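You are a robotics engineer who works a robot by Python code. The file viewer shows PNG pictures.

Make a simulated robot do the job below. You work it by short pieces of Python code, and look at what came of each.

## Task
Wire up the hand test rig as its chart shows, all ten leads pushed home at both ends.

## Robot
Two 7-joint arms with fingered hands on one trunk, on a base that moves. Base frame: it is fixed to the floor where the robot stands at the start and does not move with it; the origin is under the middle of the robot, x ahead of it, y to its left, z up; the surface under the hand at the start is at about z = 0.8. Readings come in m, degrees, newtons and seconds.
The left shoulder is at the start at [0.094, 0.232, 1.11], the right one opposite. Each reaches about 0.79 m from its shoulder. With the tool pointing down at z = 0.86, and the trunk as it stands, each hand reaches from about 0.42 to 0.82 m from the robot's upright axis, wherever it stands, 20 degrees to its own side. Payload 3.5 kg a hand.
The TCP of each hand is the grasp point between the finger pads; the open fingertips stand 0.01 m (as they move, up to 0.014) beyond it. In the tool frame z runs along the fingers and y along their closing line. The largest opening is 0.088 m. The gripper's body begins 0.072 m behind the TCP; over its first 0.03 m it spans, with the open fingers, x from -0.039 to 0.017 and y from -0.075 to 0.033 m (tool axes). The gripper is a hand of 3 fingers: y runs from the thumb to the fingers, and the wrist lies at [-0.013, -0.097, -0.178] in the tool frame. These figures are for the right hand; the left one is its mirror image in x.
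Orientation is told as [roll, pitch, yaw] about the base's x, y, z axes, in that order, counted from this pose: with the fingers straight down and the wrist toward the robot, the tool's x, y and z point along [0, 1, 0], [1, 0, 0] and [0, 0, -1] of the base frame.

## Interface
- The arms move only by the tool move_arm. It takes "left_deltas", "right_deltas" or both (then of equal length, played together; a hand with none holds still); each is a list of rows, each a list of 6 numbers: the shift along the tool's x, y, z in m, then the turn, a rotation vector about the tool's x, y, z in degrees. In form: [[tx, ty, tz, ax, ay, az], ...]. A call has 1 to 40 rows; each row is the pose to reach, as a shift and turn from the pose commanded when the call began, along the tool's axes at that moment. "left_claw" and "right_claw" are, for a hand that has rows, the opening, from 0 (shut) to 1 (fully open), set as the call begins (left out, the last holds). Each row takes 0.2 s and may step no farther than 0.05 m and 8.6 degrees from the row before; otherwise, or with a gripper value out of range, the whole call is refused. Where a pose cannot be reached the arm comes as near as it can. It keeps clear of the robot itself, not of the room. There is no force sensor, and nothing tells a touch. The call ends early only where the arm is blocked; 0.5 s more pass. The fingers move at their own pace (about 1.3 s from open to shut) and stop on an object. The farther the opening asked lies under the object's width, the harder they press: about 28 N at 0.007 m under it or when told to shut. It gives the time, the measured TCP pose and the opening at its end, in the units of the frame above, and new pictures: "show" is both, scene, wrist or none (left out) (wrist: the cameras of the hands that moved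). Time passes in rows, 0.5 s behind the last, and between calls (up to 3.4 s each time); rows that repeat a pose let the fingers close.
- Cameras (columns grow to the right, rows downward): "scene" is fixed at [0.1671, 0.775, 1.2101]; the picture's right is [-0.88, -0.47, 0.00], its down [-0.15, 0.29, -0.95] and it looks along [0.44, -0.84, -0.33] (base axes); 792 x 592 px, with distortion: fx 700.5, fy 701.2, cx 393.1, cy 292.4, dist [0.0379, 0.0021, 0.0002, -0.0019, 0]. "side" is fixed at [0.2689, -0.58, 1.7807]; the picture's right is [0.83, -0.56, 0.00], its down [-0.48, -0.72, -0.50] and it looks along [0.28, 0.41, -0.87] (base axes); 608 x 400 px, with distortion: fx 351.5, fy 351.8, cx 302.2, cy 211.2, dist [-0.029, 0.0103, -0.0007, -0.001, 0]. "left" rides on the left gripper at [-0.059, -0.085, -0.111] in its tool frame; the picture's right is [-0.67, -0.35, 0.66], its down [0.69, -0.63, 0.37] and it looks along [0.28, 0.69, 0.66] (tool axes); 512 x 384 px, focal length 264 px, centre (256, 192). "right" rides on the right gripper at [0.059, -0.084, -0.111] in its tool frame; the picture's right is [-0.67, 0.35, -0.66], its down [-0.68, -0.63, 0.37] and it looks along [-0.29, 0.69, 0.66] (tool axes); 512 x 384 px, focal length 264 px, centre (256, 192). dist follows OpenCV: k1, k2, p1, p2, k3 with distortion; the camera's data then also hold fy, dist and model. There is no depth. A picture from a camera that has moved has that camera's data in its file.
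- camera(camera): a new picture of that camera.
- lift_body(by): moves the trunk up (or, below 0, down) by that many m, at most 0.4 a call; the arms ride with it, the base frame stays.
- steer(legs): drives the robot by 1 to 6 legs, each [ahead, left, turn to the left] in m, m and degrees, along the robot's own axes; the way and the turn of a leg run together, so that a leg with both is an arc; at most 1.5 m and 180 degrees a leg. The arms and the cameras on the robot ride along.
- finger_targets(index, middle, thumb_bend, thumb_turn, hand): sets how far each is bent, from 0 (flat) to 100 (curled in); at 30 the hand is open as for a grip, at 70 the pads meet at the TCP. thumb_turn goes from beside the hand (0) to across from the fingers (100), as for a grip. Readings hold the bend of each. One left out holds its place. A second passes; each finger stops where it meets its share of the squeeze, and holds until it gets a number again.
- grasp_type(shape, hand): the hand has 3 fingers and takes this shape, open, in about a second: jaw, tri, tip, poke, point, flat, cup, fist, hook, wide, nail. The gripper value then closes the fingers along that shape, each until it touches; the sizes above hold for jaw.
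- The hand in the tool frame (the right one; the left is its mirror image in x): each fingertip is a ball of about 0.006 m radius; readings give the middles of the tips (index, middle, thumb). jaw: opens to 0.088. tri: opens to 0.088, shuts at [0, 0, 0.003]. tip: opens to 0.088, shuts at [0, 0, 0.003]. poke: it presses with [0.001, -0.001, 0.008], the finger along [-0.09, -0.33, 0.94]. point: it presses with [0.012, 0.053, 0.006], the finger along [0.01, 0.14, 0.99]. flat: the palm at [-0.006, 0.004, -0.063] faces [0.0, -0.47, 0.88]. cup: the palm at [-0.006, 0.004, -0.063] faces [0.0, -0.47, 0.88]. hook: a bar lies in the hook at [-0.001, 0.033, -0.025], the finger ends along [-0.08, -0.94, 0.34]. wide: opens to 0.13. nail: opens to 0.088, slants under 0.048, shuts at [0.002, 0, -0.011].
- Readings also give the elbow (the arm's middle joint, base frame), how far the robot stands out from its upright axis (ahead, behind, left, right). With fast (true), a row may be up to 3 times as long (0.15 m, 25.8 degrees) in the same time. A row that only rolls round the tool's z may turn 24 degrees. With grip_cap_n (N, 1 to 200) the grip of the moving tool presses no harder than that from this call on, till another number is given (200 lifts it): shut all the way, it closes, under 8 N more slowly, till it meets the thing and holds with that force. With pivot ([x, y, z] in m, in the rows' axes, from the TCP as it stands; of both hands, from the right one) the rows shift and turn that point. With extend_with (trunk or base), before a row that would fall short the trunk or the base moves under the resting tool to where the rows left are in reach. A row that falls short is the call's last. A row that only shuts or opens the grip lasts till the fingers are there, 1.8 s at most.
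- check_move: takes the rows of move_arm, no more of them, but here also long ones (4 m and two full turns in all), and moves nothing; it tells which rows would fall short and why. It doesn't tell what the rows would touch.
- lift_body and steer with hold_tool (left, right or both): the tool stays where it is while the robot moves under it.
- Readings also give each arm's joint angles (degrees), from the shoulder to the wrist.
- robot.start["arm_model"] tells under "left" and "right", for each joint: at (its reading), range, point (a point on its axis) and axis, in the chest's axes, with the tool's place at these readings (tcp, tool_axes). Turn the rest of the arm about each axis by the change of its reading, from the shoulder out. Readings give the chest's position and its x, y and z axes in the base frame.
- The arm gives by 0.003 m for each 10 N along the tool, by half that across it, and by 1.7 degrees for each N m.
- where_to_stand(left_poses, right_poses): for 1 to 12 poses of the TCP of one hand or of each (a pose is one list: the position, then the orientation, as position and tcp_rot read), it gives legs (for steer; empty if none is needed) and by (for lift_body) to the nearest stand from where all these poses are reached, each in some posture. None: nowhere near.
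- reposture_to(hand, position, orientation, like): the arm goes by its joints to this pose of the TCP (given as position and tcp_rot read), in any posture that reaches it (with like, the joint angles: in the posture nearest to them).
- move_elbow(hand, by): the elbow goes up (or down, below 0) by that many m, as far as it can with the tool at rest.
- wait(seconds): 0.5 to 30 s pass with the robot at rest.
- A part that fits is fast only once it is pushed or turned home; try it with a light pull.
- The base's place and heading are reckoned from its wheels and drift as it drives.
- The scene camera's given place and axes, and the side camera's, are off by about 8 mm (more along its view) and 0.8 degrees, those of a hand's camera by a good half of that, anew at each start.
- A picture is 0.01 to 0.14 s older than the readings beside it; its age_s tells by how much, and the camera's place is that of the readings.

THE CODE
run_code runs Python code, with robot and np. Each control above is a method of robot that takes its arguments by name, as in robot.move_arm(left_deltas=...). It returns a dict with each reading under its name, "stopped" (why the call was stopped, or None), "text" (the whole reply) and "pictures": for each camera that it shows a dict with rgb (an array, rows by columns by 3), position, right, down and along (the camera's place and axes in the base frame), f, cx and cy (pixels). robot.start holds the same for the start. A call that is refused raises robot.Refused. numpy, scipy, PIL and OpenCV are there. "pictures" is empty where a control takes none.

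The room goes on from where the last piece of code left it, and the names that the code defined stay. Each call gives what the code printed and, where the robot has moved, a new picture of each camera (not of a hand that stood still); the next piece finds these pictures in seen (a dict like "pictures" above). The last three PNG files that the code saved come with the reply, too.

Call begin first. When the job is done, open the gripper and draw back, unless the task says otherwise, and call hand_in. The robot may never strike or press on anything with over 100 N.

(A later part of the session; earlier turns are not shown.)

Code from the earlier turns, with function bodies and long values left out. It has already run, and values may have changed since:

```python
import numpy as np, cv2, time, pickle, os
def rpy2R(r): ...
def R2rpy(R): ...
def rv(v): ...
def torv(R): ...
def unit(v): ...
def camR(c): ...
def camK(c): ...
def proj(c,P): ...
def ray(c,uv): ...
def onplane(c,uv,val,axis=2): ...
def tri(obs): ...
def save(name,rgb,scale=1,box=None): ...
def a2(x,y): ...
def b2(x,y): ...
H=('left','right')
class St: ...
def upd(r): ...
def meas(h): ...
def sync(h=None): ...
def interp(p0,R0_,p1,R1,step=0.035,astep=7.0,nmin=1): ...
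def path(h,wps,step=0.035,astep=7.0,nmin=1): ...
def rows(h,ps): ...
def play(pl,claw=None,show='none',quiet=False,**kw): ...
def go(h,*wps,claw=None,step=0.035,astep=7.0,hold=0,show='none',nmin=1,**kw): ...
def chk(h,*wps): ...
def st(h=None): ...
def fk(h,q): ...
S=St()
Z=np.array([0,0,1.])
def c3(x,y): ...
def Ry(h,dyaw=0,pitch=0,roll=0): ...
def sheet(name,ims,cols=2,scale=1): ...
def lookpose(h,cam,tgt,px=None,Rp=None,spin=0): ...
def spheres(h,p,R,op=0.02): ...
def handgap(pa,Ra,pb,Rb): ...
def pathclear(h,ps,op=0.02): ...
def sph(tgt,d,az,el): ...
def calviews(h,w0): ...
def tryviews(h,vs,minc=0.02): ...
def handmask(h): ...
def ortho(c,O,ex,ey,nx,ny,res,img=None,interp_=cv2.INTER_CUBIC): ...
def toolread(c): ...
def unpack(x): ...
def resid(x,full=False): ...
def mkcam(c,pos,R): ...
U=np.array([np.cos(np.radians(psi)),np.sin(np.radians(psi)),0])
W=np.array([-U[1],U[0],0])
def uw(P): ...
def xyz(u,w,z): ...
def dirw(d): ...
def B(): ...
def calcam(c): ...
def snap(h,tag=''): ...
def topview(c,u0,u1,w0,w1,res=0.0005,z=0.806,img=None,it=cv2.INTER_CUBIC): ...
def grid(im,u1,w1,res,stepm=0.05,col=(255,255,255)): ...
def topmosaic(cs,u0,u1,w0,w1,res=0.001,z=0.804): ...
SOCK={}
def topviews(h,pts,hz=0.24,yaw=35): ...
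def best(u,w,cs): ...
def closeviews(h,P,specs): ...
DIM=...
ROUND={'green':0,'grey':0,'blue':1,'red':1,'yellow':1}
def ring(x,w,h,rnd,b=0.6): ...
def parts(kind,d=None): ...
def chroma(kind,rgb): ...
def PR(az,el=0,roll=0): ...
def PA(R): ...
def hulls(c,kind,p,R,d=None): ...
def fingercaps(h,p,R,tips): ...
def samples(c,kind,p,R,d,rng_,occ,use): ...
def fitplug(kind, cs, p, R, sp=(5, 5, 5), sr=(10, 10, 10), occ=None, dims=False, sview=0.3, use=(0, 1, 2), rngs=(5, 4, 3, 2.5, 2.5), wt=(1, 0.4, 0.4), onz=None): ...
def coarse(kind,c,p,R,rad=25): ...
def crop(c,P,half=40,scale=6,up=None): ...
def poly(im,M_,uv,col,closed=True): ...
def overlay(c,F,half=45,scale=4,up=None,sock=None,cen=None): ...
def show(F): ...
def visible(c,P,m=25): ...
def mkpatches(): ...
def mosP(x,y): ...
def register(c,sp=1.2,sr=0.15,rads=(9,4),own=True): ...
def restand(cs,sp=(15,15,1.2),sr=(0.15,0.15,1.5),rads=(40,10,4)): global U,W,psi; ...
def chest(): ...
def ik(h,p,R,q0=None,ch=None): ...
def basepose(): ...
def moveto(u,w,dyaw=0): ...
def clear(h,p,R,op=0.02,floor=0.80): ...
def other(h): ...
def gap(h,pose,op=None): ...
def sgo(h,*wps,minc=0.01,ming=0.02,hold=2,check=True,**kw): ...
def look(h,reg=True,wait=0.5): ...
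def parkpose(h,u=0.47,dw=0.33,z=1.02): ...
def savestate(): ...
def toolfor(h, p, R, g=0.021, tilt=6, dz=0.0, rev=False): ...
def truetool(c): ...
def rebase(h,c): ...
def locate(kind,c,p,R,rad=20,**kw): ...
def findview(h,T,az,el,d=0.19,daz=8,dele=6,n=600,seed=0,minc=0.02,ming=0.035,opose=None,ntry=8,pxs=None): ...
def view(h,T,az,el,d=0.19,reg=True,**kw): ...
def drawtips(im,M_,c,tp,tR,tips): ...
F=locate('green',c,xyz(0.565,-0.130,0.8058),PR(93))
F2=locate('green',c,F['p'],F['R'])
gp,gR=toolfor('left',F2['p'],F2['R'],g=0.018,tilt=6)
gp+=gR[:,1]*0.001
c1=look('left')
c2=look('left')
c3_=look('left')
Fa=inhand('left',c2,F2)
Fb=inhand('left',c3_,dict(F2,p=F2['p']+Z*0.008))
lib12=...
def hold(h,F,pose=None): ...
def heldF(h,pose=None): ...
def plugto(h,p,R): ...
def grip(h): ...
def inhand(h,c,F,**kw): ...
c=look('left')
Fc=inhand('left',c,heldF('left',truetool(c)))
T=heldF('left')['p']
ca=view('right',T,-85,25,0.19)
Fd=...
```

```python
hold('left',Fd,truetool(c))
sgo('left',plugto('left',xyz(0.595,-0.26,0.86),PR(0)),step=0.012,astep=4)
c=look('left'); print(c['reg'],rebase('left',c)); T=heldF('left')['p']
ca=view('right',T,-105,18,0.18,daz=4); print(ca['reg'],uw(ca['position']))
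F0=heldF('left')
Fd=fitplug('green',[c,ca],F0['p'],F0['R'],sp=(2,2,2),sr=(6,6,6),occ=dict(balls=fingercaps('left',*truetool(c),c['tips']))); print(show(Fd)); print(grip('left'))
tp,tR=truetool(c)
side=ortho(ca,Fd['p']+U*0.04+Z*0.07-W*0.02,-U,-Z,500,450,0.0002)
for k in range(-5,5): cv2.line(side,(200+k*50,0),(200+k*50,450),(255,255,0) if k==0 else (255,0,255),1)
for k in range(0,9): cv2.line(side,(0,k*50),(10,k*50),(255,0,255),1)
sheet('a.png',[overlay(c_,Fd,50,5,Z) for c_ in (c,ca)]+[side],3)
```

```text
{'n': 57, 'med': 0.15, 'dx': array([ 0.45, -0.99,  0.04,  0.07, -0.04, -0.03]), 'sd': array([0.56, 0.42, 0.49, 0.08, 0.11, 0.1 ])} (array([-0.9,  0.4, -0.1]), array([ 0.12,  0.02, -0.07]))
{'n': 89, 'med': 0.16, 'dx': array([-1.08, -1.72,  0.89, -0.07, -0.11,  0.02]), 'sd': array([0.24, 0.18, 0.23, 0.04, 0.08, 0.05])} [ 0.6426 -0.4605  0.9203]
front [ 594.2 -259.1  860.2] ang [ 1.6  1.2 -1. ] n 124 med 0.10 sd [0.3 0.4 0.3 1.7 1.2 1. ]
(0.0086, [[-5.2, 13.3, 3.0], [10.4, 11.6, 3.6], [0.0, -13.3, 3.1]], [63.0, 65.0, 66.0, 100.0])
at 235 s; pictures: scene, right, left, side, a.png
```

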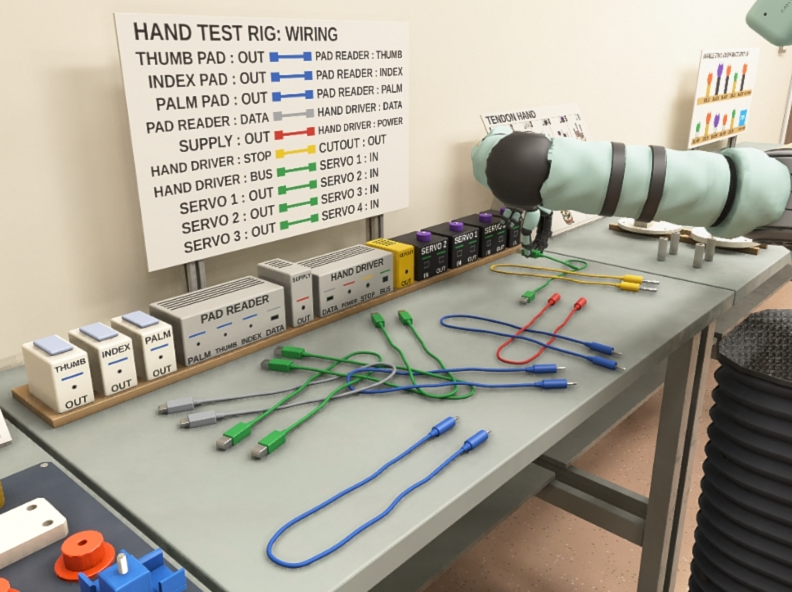

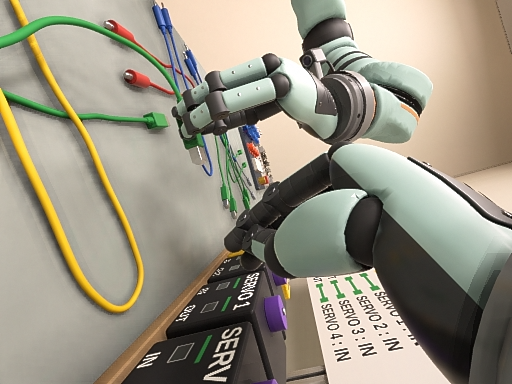

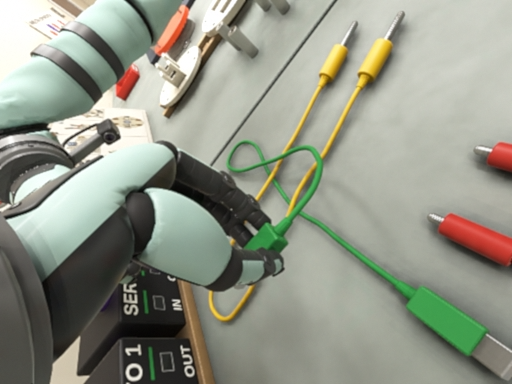

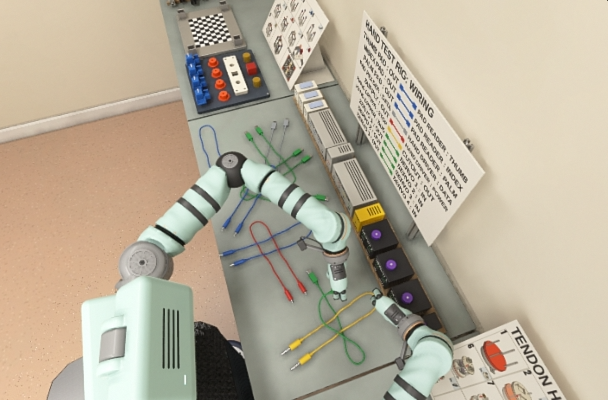

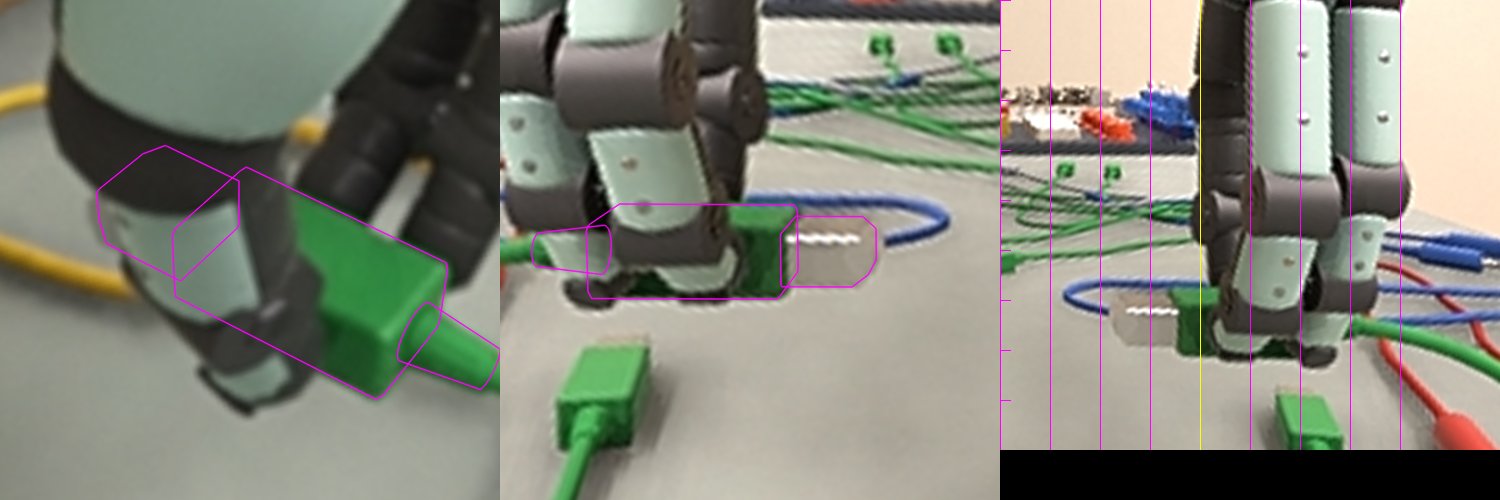

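```python
hold('left',Fd,truetool(c))
def sockpose(name,kind,gapmm,du=0):
    # plug pose with its body front gapmm before the face
    return xyz(*(SOCK[name]-[gapmm/1000,0,0])),PR(0)
def tiperr(F,name):
    t=F['p']+F['R'][:,0]*DIM[F['kind']][3]/1000; return ((uw(t)-SOCK[name])*1000).round(2)
sgo('right',(S.cmd['right'][0]+Z*0.05-U*0.06-W*0.05,None),parkpose('right',0.50,0.33,1.0))
sgo('left',plugto('left',xyz(0.64,-0.40,0.865),PR(0)),plugto('left',*sockpose('s4in','green',30)),step=0.012,astep=4,minc=0.005)
c=look('left'); print(c['reg'],rebase('left',c))
go('left',plugto('left',*sockpose('s4in','green',20)),step=0.004,hold=2)
c=look('left'); print(c['reg'],rebase('left',c)); F0=heldF('left'); print('pred',tiperr(F0,'s4in'),PA(F0['R']))
ca=view('right',F0['p']+U*0.012,-72,25,0.19,daz=5); print(ca['reg'],uw(ca['position']))
Fd=fitplug('green',[c,ca],F0['p'],F0['R'],sp=(1,1,1),sr=(2,2,2),occ=dict(balls=fingercaps('left',*truetool(c),c['tips']))); print(show(Fd),tiperr(Fd,'s4in')); print(grip('left'))
sheet('a.png',[overlay(c_,Fd,50,5,Z,SOCK['s4in']) for c_ in (c,ca)],2)
```

```text
{'n': 22, 'med': 0.16, 'dx': array([ 0.97, -0.39,  0.46,  0.01, -0.05, -0.01]), 'sd': array([0.44, 0.4 , 0.36, 0.11, 0.12, 0.12])} (array([ 1.4, -2.1,  1.1]), array([-0.03, -0.14,  0.06]))
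!! left err mm [ 1.3  2.8 -3. ] deg [0.  0.1 0. ]
{'n': 22, 'med': 0.14, 'dx': array([ 0.7 , -1.76,  0.98, -0.05, -0.06, -0.07]), 'sd': array([0.37, 0.3 , 0.3 , 0.09, 0.12, 0.11])} (array([ 0.2,  0.5, -0.7]), array([ 0.05,  0.03, -0.02]))
pred [-6.78  0.47 -0.72] [-0.0169 -0.0269  0.0476]
Traceback (most recent call last):
  File "code29", line 13, in <module>
    ca=view('right',F0['p']+U*0.012,-72,25,0.19,daz=5); print(ca['reg'],uw(ca['position']))
RuntimeError: no view (0 candidates)
at 246 s; pictures: scene, right, left, side
```

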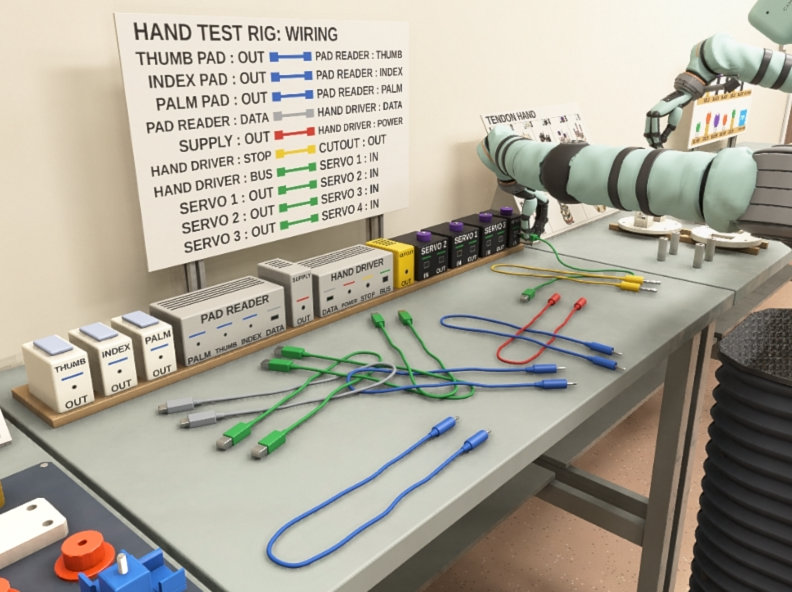

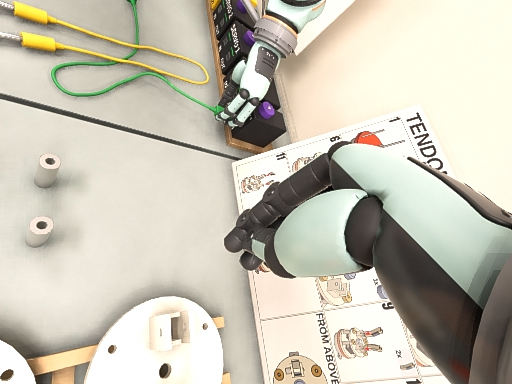

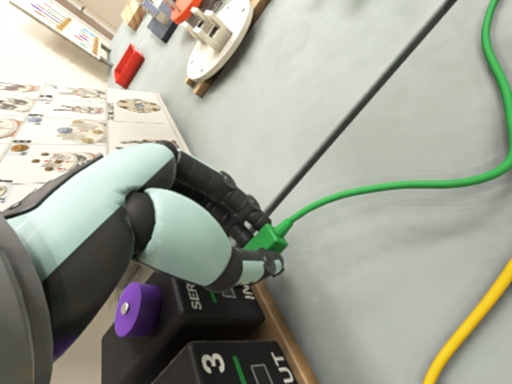

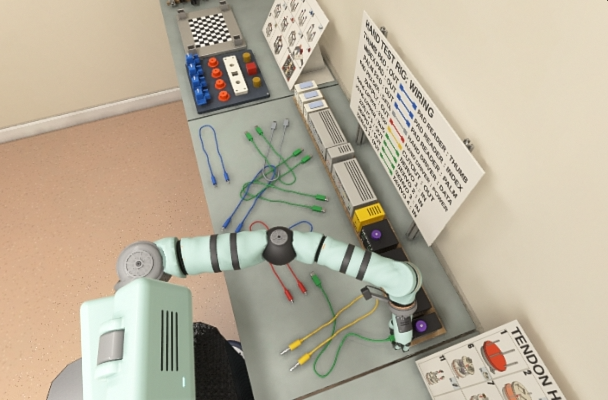

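```python
st('left'); print(chk('left',plugto('left',*sockpose('s4in','green',-4)))[:300])
ca=view('right',F0['p']+U*0.012,-68,28,0.24,daz=8,n=1500); print(ca['reg'],uw(ca['position']))
Fd=fitplug('green',[c,ca],F0['p'],F0['R'],sp=(1,1,1),sr=(2,2,2),occ=dict(balls=fingercaps('left',*truetool(c),c['tips']))); print(show(Fd),tiperr(Fd,'s4in')); print(grip('left'))
sheet('a.png',[overlay(c_,Fd,50,5,Z,SOCK['s4in']) for c_ in (c,ca)],2)
```

```text
left [0.5452, -0.5791, 0.8433] [1.0, 0.0, -111.0] w 0.0086 q [104.6, 18.4, -71.8, 37.7, 141.9, -81.2, -39.1] elb [0.3948, -0.2706, 1.0309]
left hand would fall short: row 1 (row 1: the arm is stretched; short by 0.009 m and 0.0 degrees; the last pose is in reach with the trunk moved by -0.05 m; with extend_with the robot looks for a place from which the rows are in reach)
left fingertips at the last pose, as now bent (base frame): [[0.
{'n': 16, 'med': 0.29, 'dx': array([-0.01, -1.15, -0.64, -0.07,  0.02, -0.03]), 'sd': array([0.63, 0.82, 0.6 , 0.13, 0.13, 0.13])} [ 0.625  -0.6249  0.9607]
front [ 695.3 -420.   839.3] ang [-2.1 -0.3  0.6] n 114 med 0.14 sd [0.3 0.3 0.3 1.8 0.6 0.6] [-6.55 -0.48 -0.9 ]
(0.0086, [[-5.2, 11.3, 4.7], [10.4, 11.6, 3.6], [0.0, -13.3, 3.1]], [64.0, 65.0, 66.0, 100.0])
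at 249 s; pictures: scene, right, side, a.png
```

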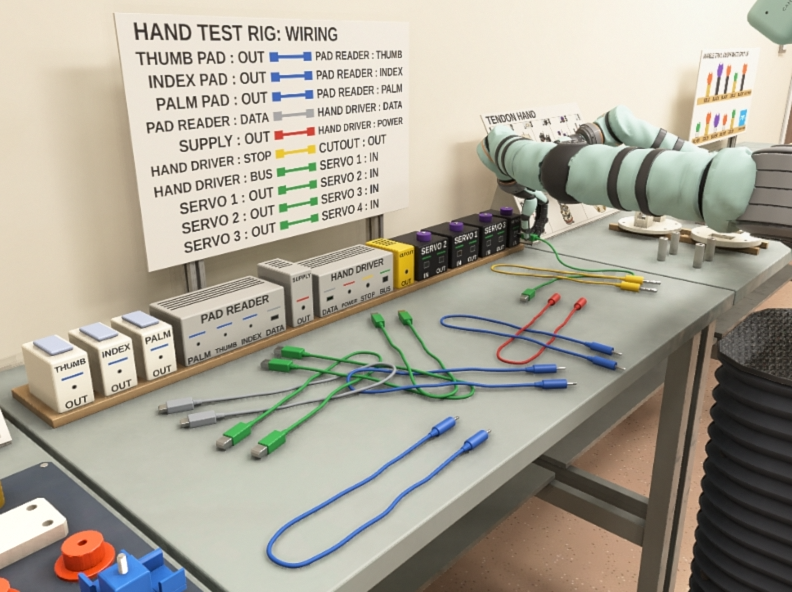

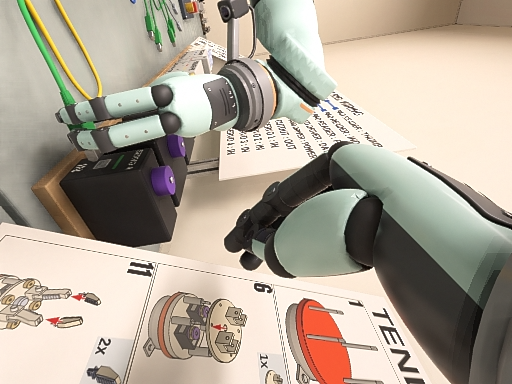

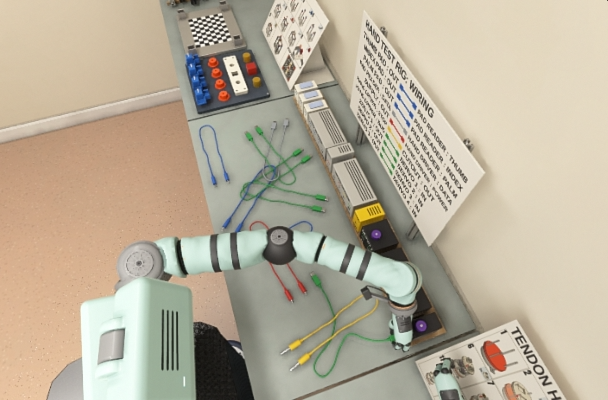

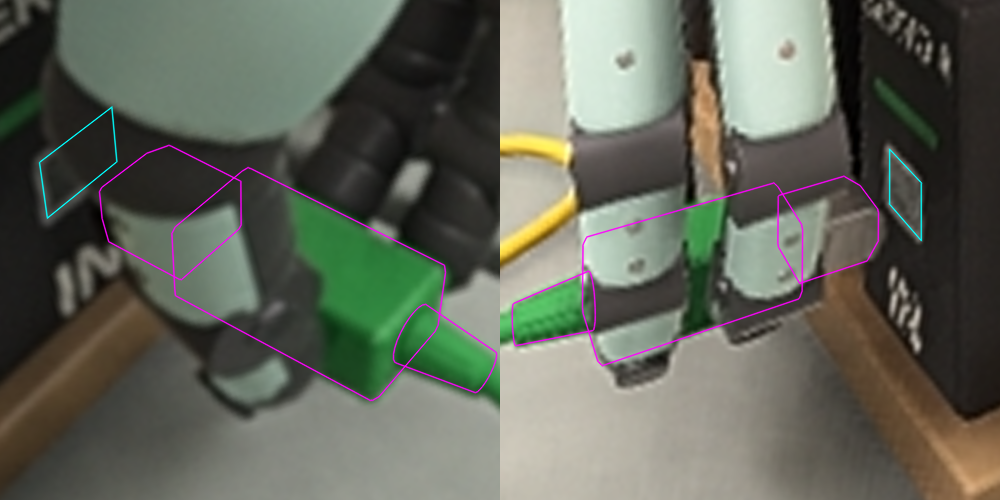

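```python
hold('left',Fd,truetool(c))
go('left',plugto('left',*sockpose('s4in','green',36)),step=0.006)
keep=dict(S.cmd)
r=upd(robot.lift_body(by=-0.05,hold_tool='both')); print(r['stopped'],S.r['chest position'],S.r['trunk travel left (down, up)']); upd(robot.wait(seconds=0.5)); sync()
print({h:((S.cmd[h][0]-keep[h][0])*1000).round(1) for h in H}); st()
c=look('left'); print(c['reg'],rebase('left',c))
print(chk('left',plugto('left',*sockpose('s4in','green',-6)))[:120])
def approach(h,name,gapmm,n=3,tol=0.35):
    kind=S.held[h]['kind']
    for i in range(n):
        go(h,plugto(h,*sockpose(name,kind,gapmm)),step=0.005,hold=1)
        c=look(h); rebase(h,c); F0=heldF(h); e=tiperr(F0,name); print(' reg',c['reg']['n'],'tip',e,'ang',PA(F0['R']).round(1))
        if np.hypot(e[1],e[2])<tol: break
    return c
c=approach('left','s4in',17)
ca=look('right'); F0=heldF('left')
Fd=fitplug('green',[c,ca],F0['p'],F0['R'],sp=(1,1,1),sr=(2,2,2),occ=dict(balls=fingercaps('left',*truetool(c),c['tips']))); print(show(Fd),tiperr(Fd,'s4in')); print(grip('left'))
sheet('a.png',[overlay(c_,Fd,50,5,Z,SOCK['s4in']) for c_ in (c,ca)],2)
```

```text
None [0.0295, -0.3704, 0.9746] [-0.071, 0.383]
{'left': array([-0.1,  1.5, -0. ]), 'right': array([-1. ,  0.1,  1.3])}
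left [0.528, -0.5763, 0.8462] [1.1, -0.4, -109.1] w 0.0086 q [112.9, 31.8, -70.9, 62.9, 137.4, -77.3, -21.7] elb [0.4374, -0.2264, 1.0011]
right [0.5703, -0.6945, 0.9492] [-38.6, -26.4, 79.3] w 0.0001 q [74.9, 60.5, -19.4, 85.7, 127.9, -66.1, -52.5] elb [0.1854, -0.8608, 0.9088]
{'n': 24, 'med': 0.09, 'dx': array([ 0.94, -0.97,  0.74, -0.08, -0.05,  0.01]), 'sd': array([0.45, 0.41, 0.35, 0.11, 0.12, 0.12])} (array([ 0.5, -1.7,  0.5]), array([-0.13, -0.1 ,  0.07]))
every row is in reach
left fingertips at the last pose, as now bent (base frame): [[0.56, -0.597, 0.842], [0.575, -0.601
!! left err mm [ 0.3  3.  -0.7] deg [-0. -0. -0.]
 reg 19 tip [-4.11  1.12  0.15] ang [-0.1  0.3 -0. ]
 reg 20 tip [-3.8   0.01  0.35] ang [-0.1  0.2 -0. ]
 reg 20 tip [-4.16 -0.23 -0.79] ang [-0.1 -0.6  0.1]
front [ 697.8 -420.2  839.7] ang [-0.5 -0.2  0.4] n 111 med 0.16 sd [0.3 0.4 0.3 1.8 0.7 0.7] [-4.12 -0.33 -0.49]
(0.0086, [[-5.2, 11.3, 4.7], [10.4, 11.6, 3.6], [0.0, -13.3, 3.1]], [64.0, 65.0, 66.0, 100.0])
at 257 s; pictures: scene, side, a.png
```

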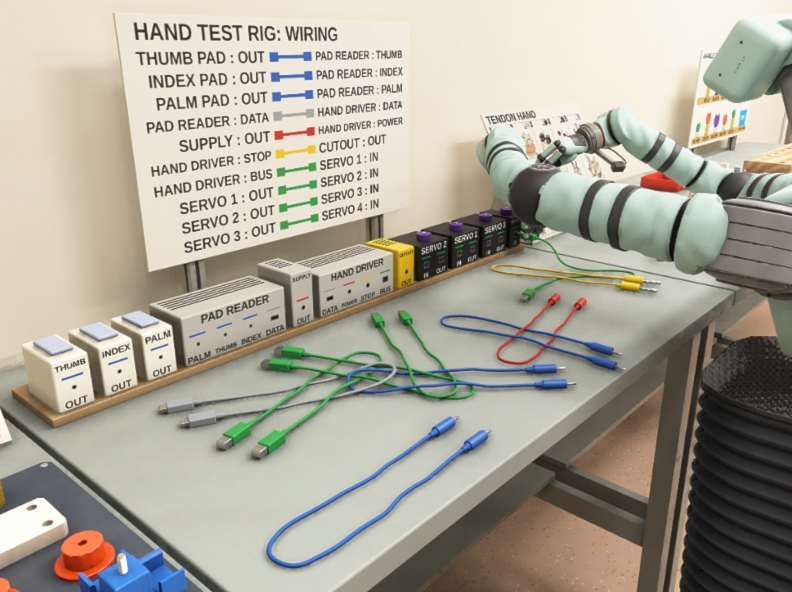

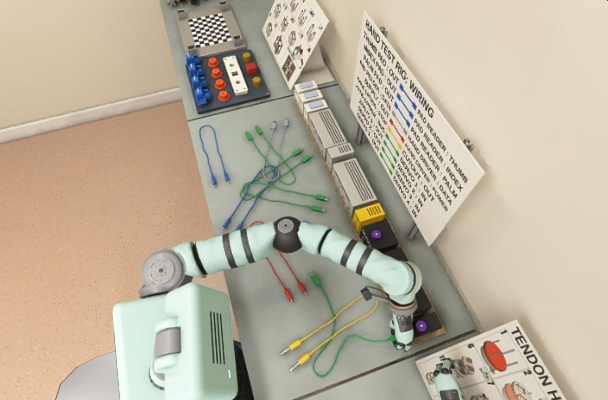

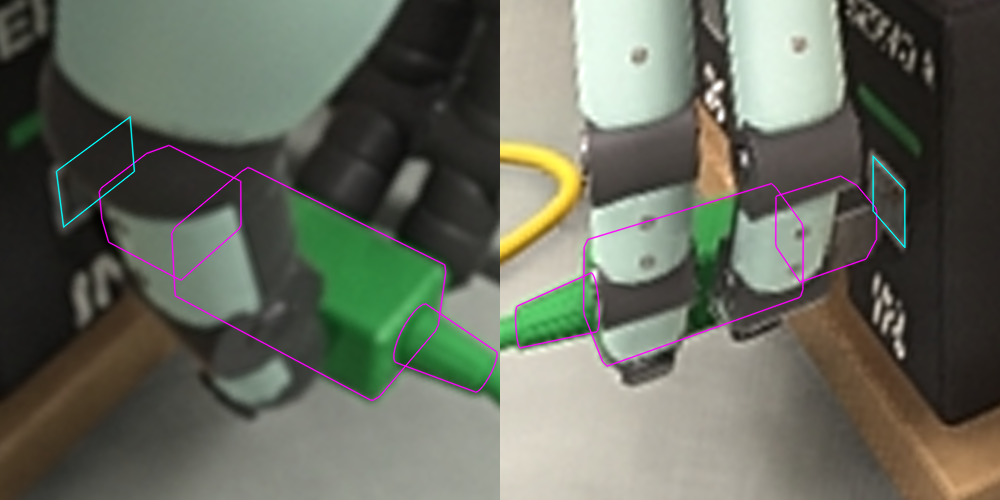

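```python
hold('left',Fd,truetool(c))
def pushstep(h,name,gapmm,base,obs=True):
    kind=S.held[h]['kind']; p,R=base
    go(h,(p-U*gapmm/1000,R),step=0.0015,hold=1)
    c=look(h); tp,tR=truetool(c); F0=heldF(h,(tp,tR)); cs=[c]+([look(other(h),wait=0)] if obs else [])
    F=fitplug(kind,cs,F0['p'],F0['R'],sp=(2,1,1),sr=(2,2,2),occ=dict(balls=fingercaps(h,tp,tR,c['tips']),uface=True))
    g=(S.uface-uw(F['p'])[0])*1000
    print('cmd gap %.1f tool lag %s plug gap %.1f slip %s off %s ang %s w %s'%(gapmm,((tp-S.cmd[h][0])@B()*1000).round(1),g,((F['p']-F0['p'])@B()*1000).round(1),((uw(F['p'])-SOCK[name])[1:]*1000).round(1),PA(F['R']).round(1),S.r[h+'_gripper_width']))
    return g,F,cs
base=plugto('left',*sockpose('s4in','green',0)); ims=[]
for gm in (15,11,8,5,2.5,0.5,-1):
    g,F,cs=pushstep('left','s4in',gm,base)
    if g-gm>2.0: break
sheet('a.png',[overlay(c_,F,50,5,Z,SOCK['s4in']) for c_ in cs],2)
```

```text
cmd gap 15.0 tool lag [0.1 0.  0.6] plug gap 14.9 slip [-0.  -0.1 -0.1] off [-0.1  0.5] ang [-0.   0.2  0.2] w 0.0086
cmd gap 11.0 tool lag [-0.6 -0.3  0.9] plug gap 11.8 slip [-0.3 -0.  -0.1] off [-0.3  0.8] ang [ 0.  -0.2  0.3] w 0.0086
cmd gap 8.0 tool lag [-0.2 -0.7  0.6] plug gap 10.6 slip [-2.5  0.9  0.5] off [0.2 1.2] ang [ 0.6 -0.6 -0.3] w 0.0086
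at 261 s; pictures: scene, left, side, a.png
```

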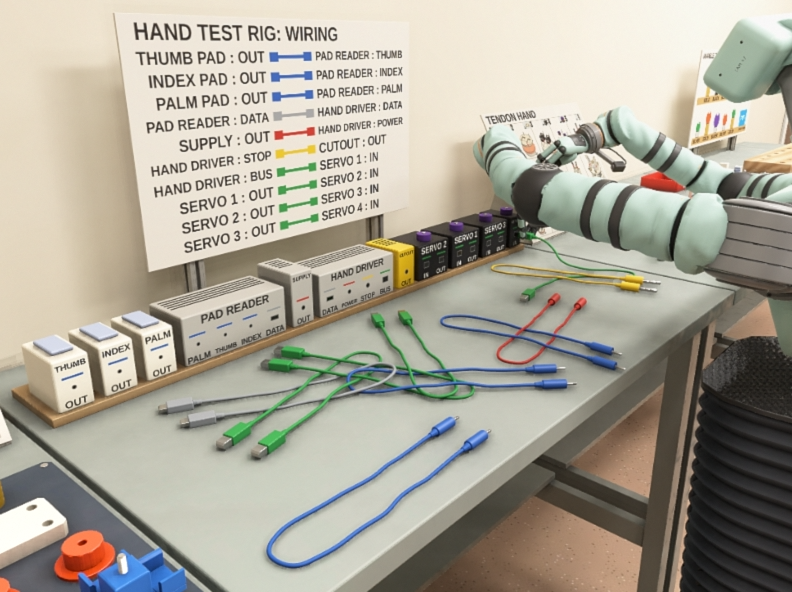

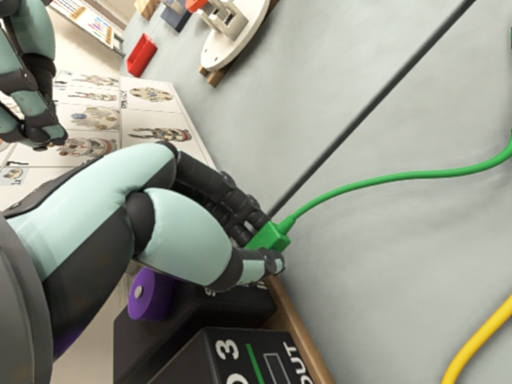

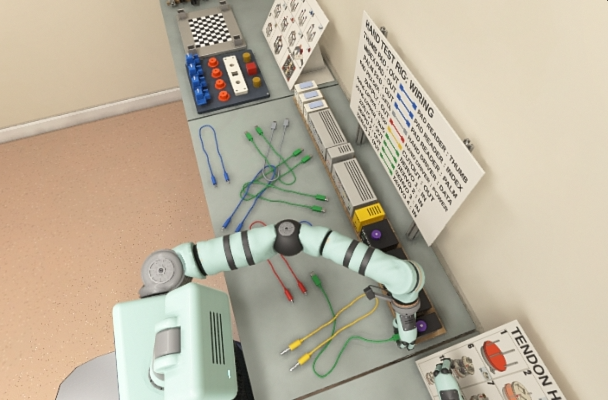

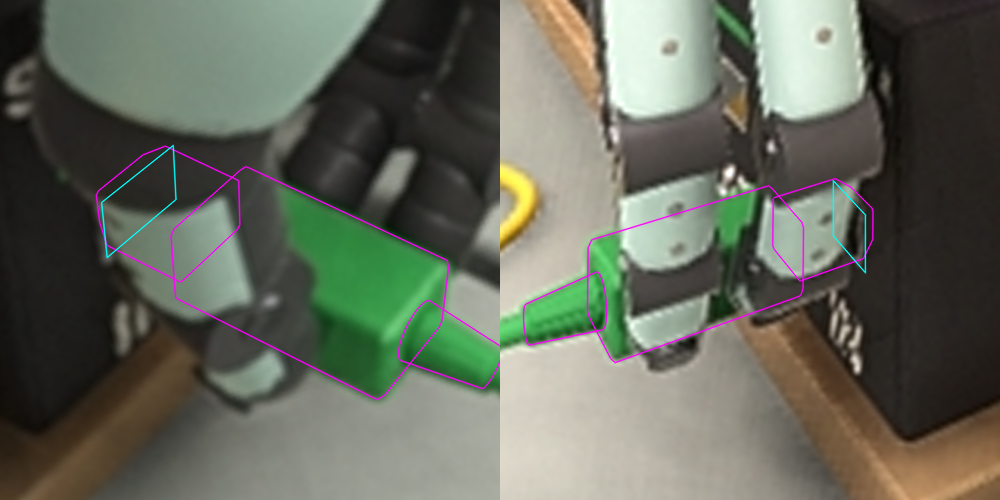

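```python
base=(base[0]-Z*0.0011,base[1])
for gm in (8,6.5):
    g,F,cs=pushstep('left','s4in',gm,base); print(grip('left'),[c_['reg']['n'] for c_ in cs])
sheet('a.png',[overlay(c_,F,50,5,Z,SOCK['s4in']) for c_ in cs],2)
```

```text
cmd gap 8.0 tool lag [-0.5 -1.   1.1] plug gap 10.6 slip [-2.1  0.9  0.7] off [-0.1  0.7] ang [ 0.7  0.3 -0.3] w 0.0086
(0.0086, [[-5.2, 11.3, 4.7], [10.4, 11.6, 3.6], [-0.8, -13.1, 3.4]], [64.0, 65.0, 66.0, 100.0]) [18, 0]
cmd gap 6.5 tool lag [-0.2 -1.   0.6] plug gap 10.5 slip [-3.8  0.8  0.8] off [-0.1  0.2] ang [ 0.5  1.4 -0.9] w 0.0085
(0.0085, [[-5.2, 11.3, 4.7], [10.1, 10.9, 4.1], [-0.8, -13.1, 3.4]], [64.0, 65.0, 66.0, 100.0]) [18, 0]
at 263 s; pictures: scene, side, a.png
```

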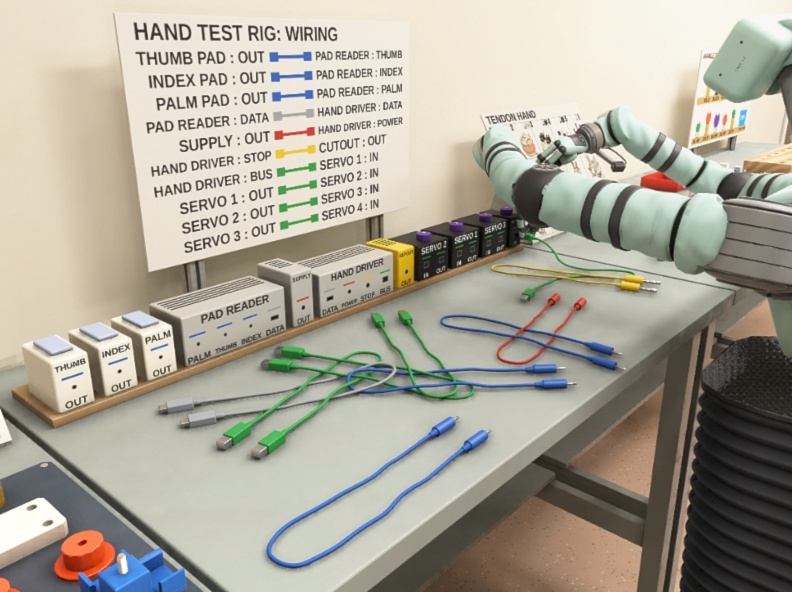

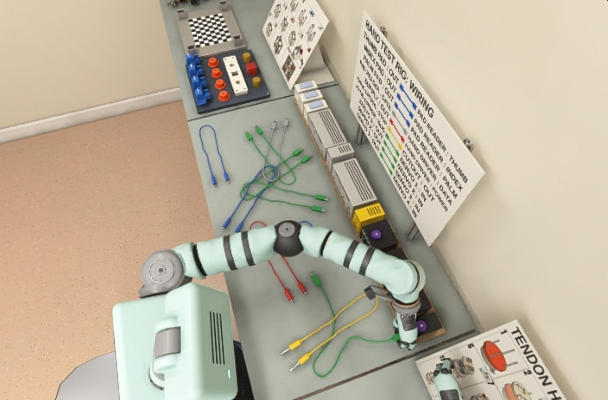

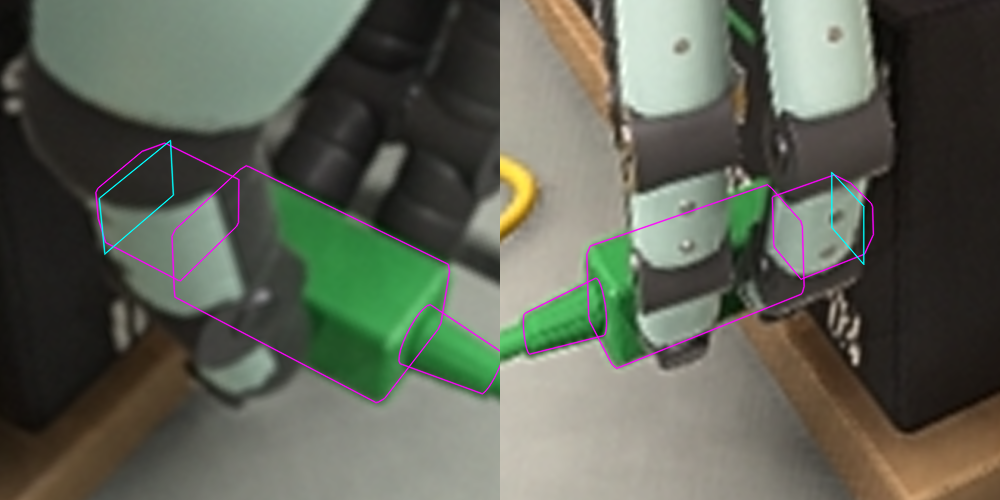

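```python
go('left',(None,None),claw=0.007/0.088,hold=3); print(grip('left'))
for gm in (6.5,5,3.5,2):
    g,F,cs=pushstep('left','s4in',gm,base); print('   ',grip('left'))
sheet('a.png',[overlay(c_,F,50,5,Z,SOCK['s4in']) for c_ in cs],2)
```

```text
(0.0093, [[-5.8, 11.0, 2.7], [10.4, 10.8, 3.4], [0.7, -12.3, 2.4]], [65.0, 66.0, 66.0, 100.0])
cmd gap 6.5 tool lag [ 0.2 -0.7  1.1] plug gap 10.1 slip [-3.9  0.4  0.6] off [-0.3  0.6] ang [ 0.6 -0.1 -0.3] w 0.0084
    (0.0084, [[-5.1, 11.5, 3.9], [10.7, 10.1, 4.6], [0.7, -12.3, 2.4]], [64.0, 66.0, 66.0, 100.0])
cmd gap 5.0 tool lag [-0.2 -1.4  1.3] plug gap 9.9 slip [-4.7  0.8  0.7] off [-0.7  0.9] ang [ 2.7 -0.9 -0.5] w 0.0088
    (0.0088, [[-4.6, 11.0, 3.1], [10.8, 9.5, 4.1], [-0.7, -11.0, 1.5]], [65.0, 66.0, 66.0, 100.0])
cmd gap 3.5 tool lag [-0.1 -1.3  0.7] plug gap 8.0 slip [-4.5  0.8  0.9] off [-0.5  0.6] ang [ 1.7  0.3 -1.1] w 0.0096
    (0.0096, [[-5.3, 10.7, 2.9], [9.2, 10.2, 3.4], [-0.3, -11.9, 3.0]], [65.0, 66.0, 65.0, 100.0])
cmd gap 2.0 tool lag [ 0.2 -1.2  0.9] plug gap 4.9 slip [-3.1  0.6  0.5] off [-0.5  0.4] ang [ 1.  -1.5  0.4] w 0.0099
    (0.0099, [[-5.2, 12.1, 2.9], [8.9, 10.1, 3.0], [-0.3, -11.9, 3.0]], [65.0, 66.0, 65.0, 100.0])
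at 269 s; pictures: scene, left, side, a.png
```

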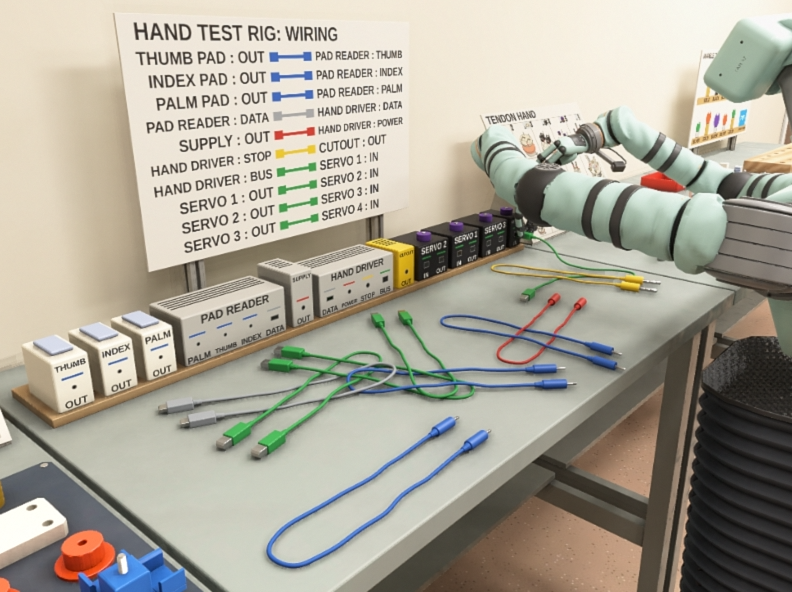

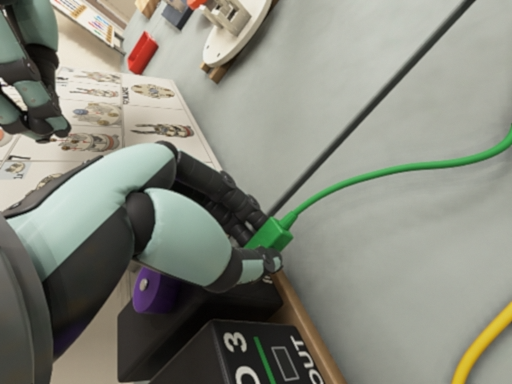

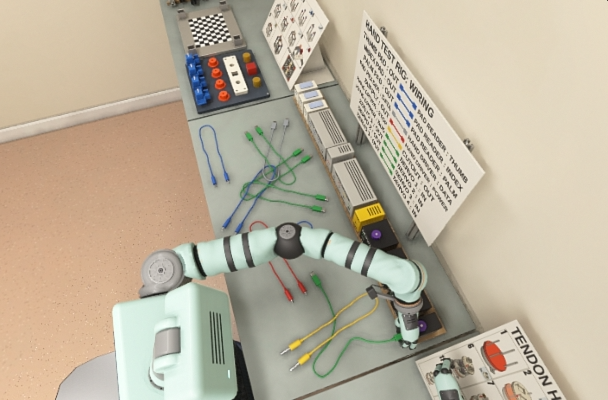

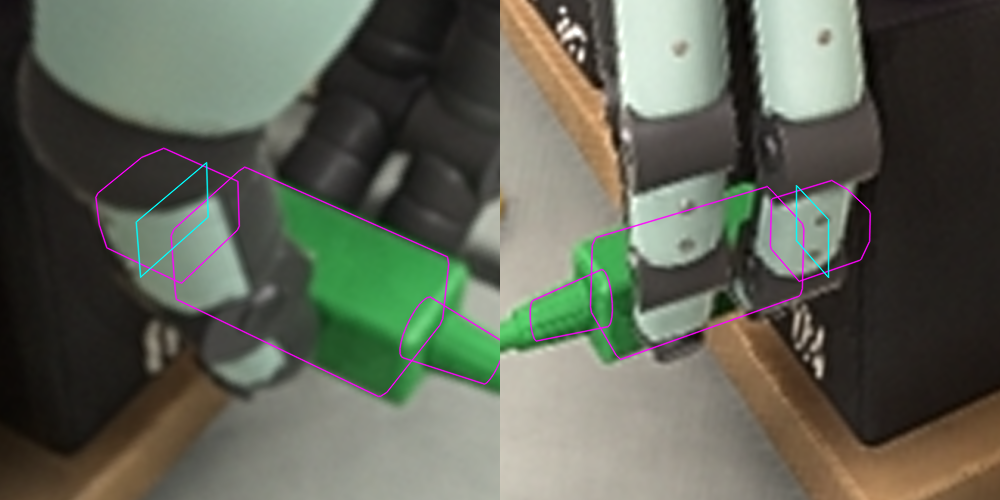

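```python
lib13 = r'''
def sockpose(name,kind,gapmm): return xyz(*(SOCK[name]-[gapmm/1000,0,0])),PR(0)
def tiperr(F,name):
    t=F['p']+F['R'][:,0]*DIM[F['kind']][3]/1000; return ((uw(t)-SOCK[name])*1000).round(2)
def maskscore(kind,c,p,R,occ=None):
    if '_m'+kind not in c: c['_m'+kind]=chroma(kind,np.asarray(c['rgb']))
    m=c['_m'+kind]; Hs=hulls(c,kind,p,R); T=np.zeros(m.shape,np.uint8); V=parts(kind)
    for k in (0,2): cv2.fillConvexPoly(T,np.round(Hs[k][1]*8).astype(np.int32),1,shift=3)
    D=cv2.dilate(T,np.ones((9,9),np.uint8))>0; O=np.zeros(m.shape,np.uint8)
    for C,r in (occ or {}).get('balls',[]):
        L=np.linalg.norm(C-c['position'])
        if L<np.linalg.norm(p-R[:,0]*0.02-c['position'])+0.002: cv2.circle(O,tuple(int(round(v)) for v in proj(c,C)[0]),int(r/L*290),1,-1)
    T=T>0; return float((m&T).sum()-2*(m&D&~T).sum()-0.3*(~m&T&(O==0)).sum())
def scanfit(kind,cs,p,R,lo=-8,hi=4,occ=None,**kw):
    ds=np.arange(lo,hi+0.1,1.0); sc_=[sum(maskscore(kind,c,p+R[:,0]*d/1000,R,occ) for c in cs) for d in ds]
    d=ds[int(np.argmax(sc_))]; a=dict(sp=(2,1,1),sr=(2,2.5,2.5),rngs=(4,3,2.5,2.5)); a.update(kw)
    return fitplug(kind,cs,p+R[:,0]*d/1000,R,occ=occ,**a)
def gapof(F): return round(float(S.uface-uw(F['p'])[0])*1000,1)
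'''
open('lib13.py','w').write(lib13); exec(lib13)
c=cs[0]; occ=dict(balls=fingercaps('left',*truetool(c),c['tips']),uface=True)
F=scanfit('green',cs,*sockpose('s4in','green',6),occ=occ); print(show(F),gapof(F))
sheet('a.png',[overlay(c_,F,50,5,Z,SOCK['s4in']) for c_ in cs],2)
```

```text
front [ 707.6 -419.9  841.1] ang [ 2.3 -0.2 -0.3] n 141 med 0.11 sd [0.2 0.3 0.3 1.5 0.8 0.8] 7.3
at 269 s; pictures: a.png
```

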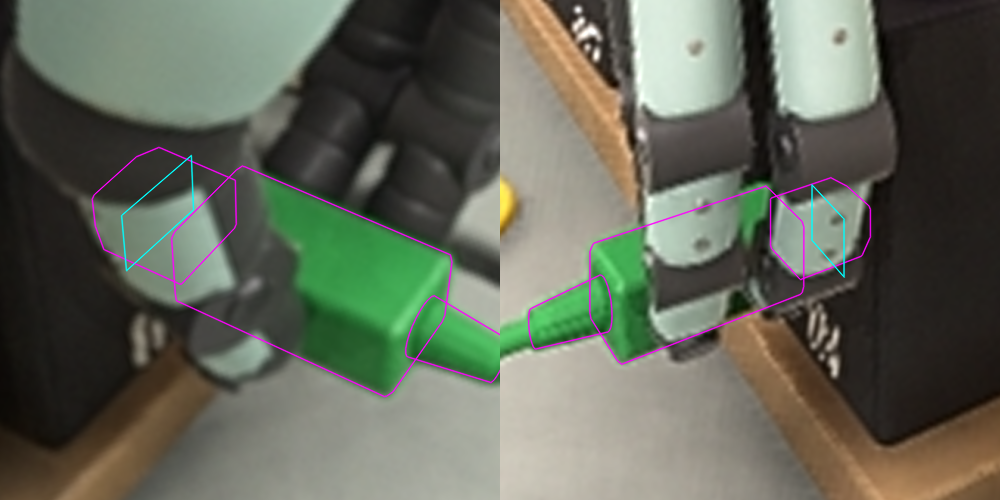

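```python
go('left',(None,None),claw=0.022/0.088,hold=2); print(grip('left'))
c=look('left'); print(rebase('left',c),c['reg']['n'])
tp,tR=toolfor('left',F['p'],PR(0),g=0.023,tilt=6,dz=0.003); tp=xyz(uw(tp)[0],SOCK['s4in'][1],SOCK['s4in'][2]+0.003)
go('left',(tp,tR),step=0.003,astep=1.5,hold=1)
c=look('left'); ca=look('right',wait=0); cs=[c,ca]; print(rebase('left',c),c['reg']['n'],ca['reg']['n'])
occ=dict(balls=fingercaps('left',*truetool(c),c['tips']),uface=True)
F=scanfit('green',cs,*sockpose('s4in','green',7),occ=occ,sr=(3,5,5)); print(show(F),gapof(F))
sheet('a.png',[overlay(c_,F,50,5,Z,SOCK['s4in']) for c_ in cs],2)
```

```text
(0.0213, [[-4.8, 16.6, 2.6], [9.2, 16.1, 3.0], [-0.2, -17.8, 2.8]], [60.0, 60.0, 60.0, 100.0])
(array([ 0.5, -1.1,  1. ]), array([ 0.01, -0.16, -0.06])) 20
(array([-0.4,  0.1, -0.4]), array([-0.28,  0.15, -0.08])) 16 0
front [ 701.3 -419.3  840.8] ang [ 2.8  6.1 -0.9] n 70 med 0.18 sd [0.5 0.4 0.4 2.9 1.8 1.6] 13.6
at 273 s; pictures: scene, left, side, a.png
```

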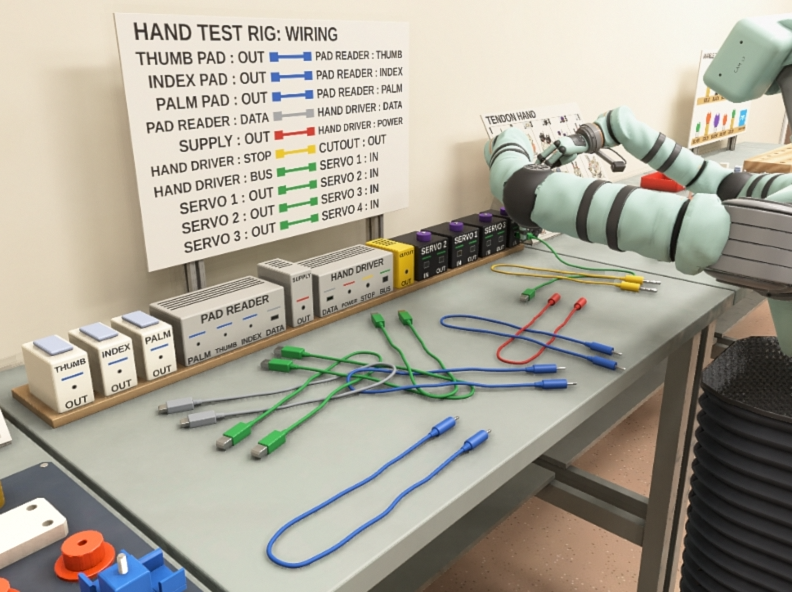

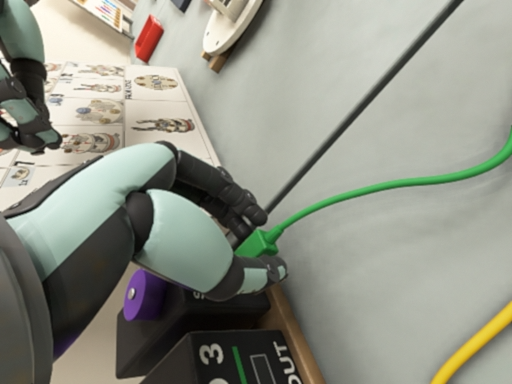

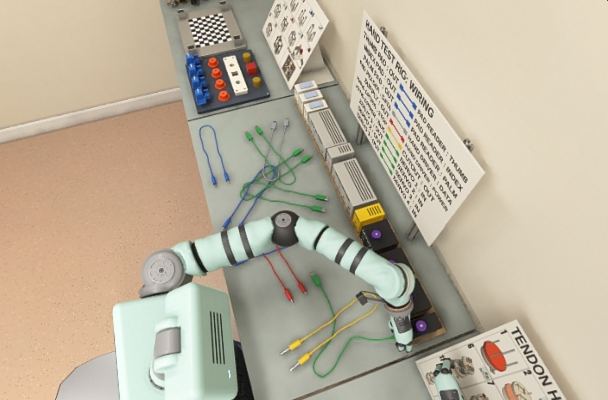

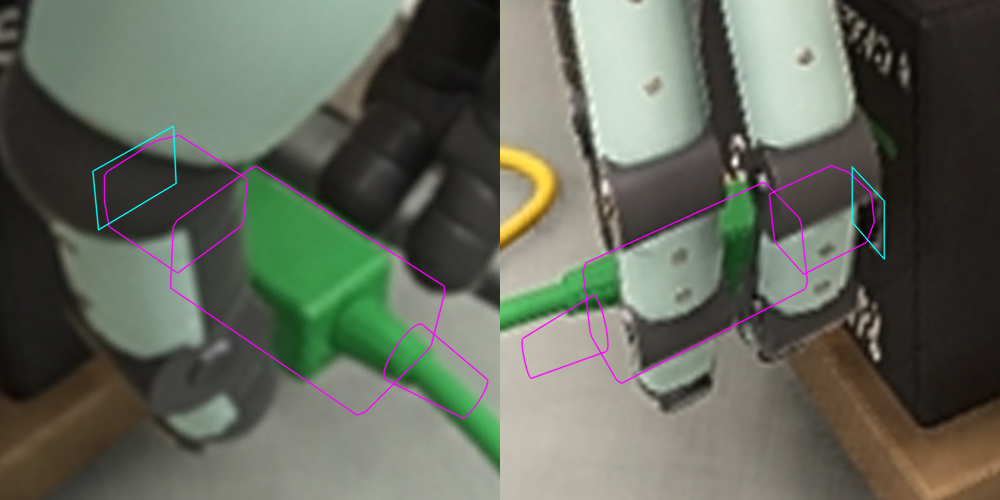

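```python
lib14 = r'''
def fingercaps(h,p,R,tips):
    out=[]; sg=1 if h=='left' else -1
    for k,t in enumerate(np.asarray(tips)):
        if k<2:
            sx=sg*(-1 if k==0 else 1); K=np.array([[0,0,0,6.6],[sx*.3,8,-7,7.2],[sx*1.5,18,-23,8.5],[sx*3,22,-62,9]])/1000
        else: K=np.array([[0,0,0,7],[0,-7,-12,8.5],[0,-14,-30,10],[0,-22,-52,15]])/1000
        for a,b in zip(K[:-1],K[1:]):
            n=int(np.linalg.norm(b[:3]-a[:3])/0.004)+1
            for i in range(n): q=a+(b-a)*i/n; out.append((p+R@(t+q[:3]),q[3]))
    return out
def maskscore(kind,c,p,R,occ=None):
    if '_m'+kind not in c: c['_m'+kind]=chroma(kind,np.asarray(c['rgb']))
    m=c['_m'+kind]; Hs=hulls(c,kind,p,R); T=np.zeros(m.shape,np.uint8)
    for k in (0,2): cv2.fillConvexPoly(T,np.round(Hs[k][1]*8).astype(np.int32),1,shift=3)
    D=cv2.dilate(T,np.ones((9,9),np.uint8)); O=np.zeros(m.shape,np.uint8)
    cv2.circle(D,tuple(int(round(v)) for v in proj(c,p-R[:,0]*0.043)[0]),6,0,-1)
    for C,r in (occ or {}).get('balls',[]):
        L=np.linalg.norm(C-c['position'])
        if L<np.linalg.norm(p-R[:,0]*0.02-c['position'])+0.002: cv2.circle(O,tuple(int(round(v)) for v in proj(c,C)[0]),int(r/L*275),1,-1)
    T=T>0; return float((m&T).sum()-1.0*(m&(D>0)&~T).sum()-1.5*(~m&T&(O==0)).sum())
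'''
open('lib14.py','w').write(lib14); exec(lib14)
occ=dict(balls=fingercaps('left',*truetool(c),c['tips']),uface=True)
for c_ in cs: print([int(maskscore('green',c_,*sockpose('s4in','green',g),occ)) for g in range(-1,16)])
F=scanfit('green',cs,*sockpose('s4in','green',7),occ=occ,hi=8,sr=(3,5,5)); print(show(F),gapof(F))
sheet('a.png',[overlay(c_,F,50,5,Z,SOCK['s4in']) for c_ in cs],2)
```

```text
[181, 227, 272, 331, 413, 466, 525, 554, 522, 481, 417, 406, 346, 300, 256, 193, 117]
[-164, -151, -129, -107, -100, -91, -80, -86, -114, -129, -186, -218, -243, -270, -294, -341, -369]
front [ 707.7 -420.4  839.8] ang [-4.6 -2.8 -1.4] n 88 med 0.13 sd [0.4 0.6 0.6 2.  1.8 1.7] 7.2
at 273 s; pictures: a.png
```

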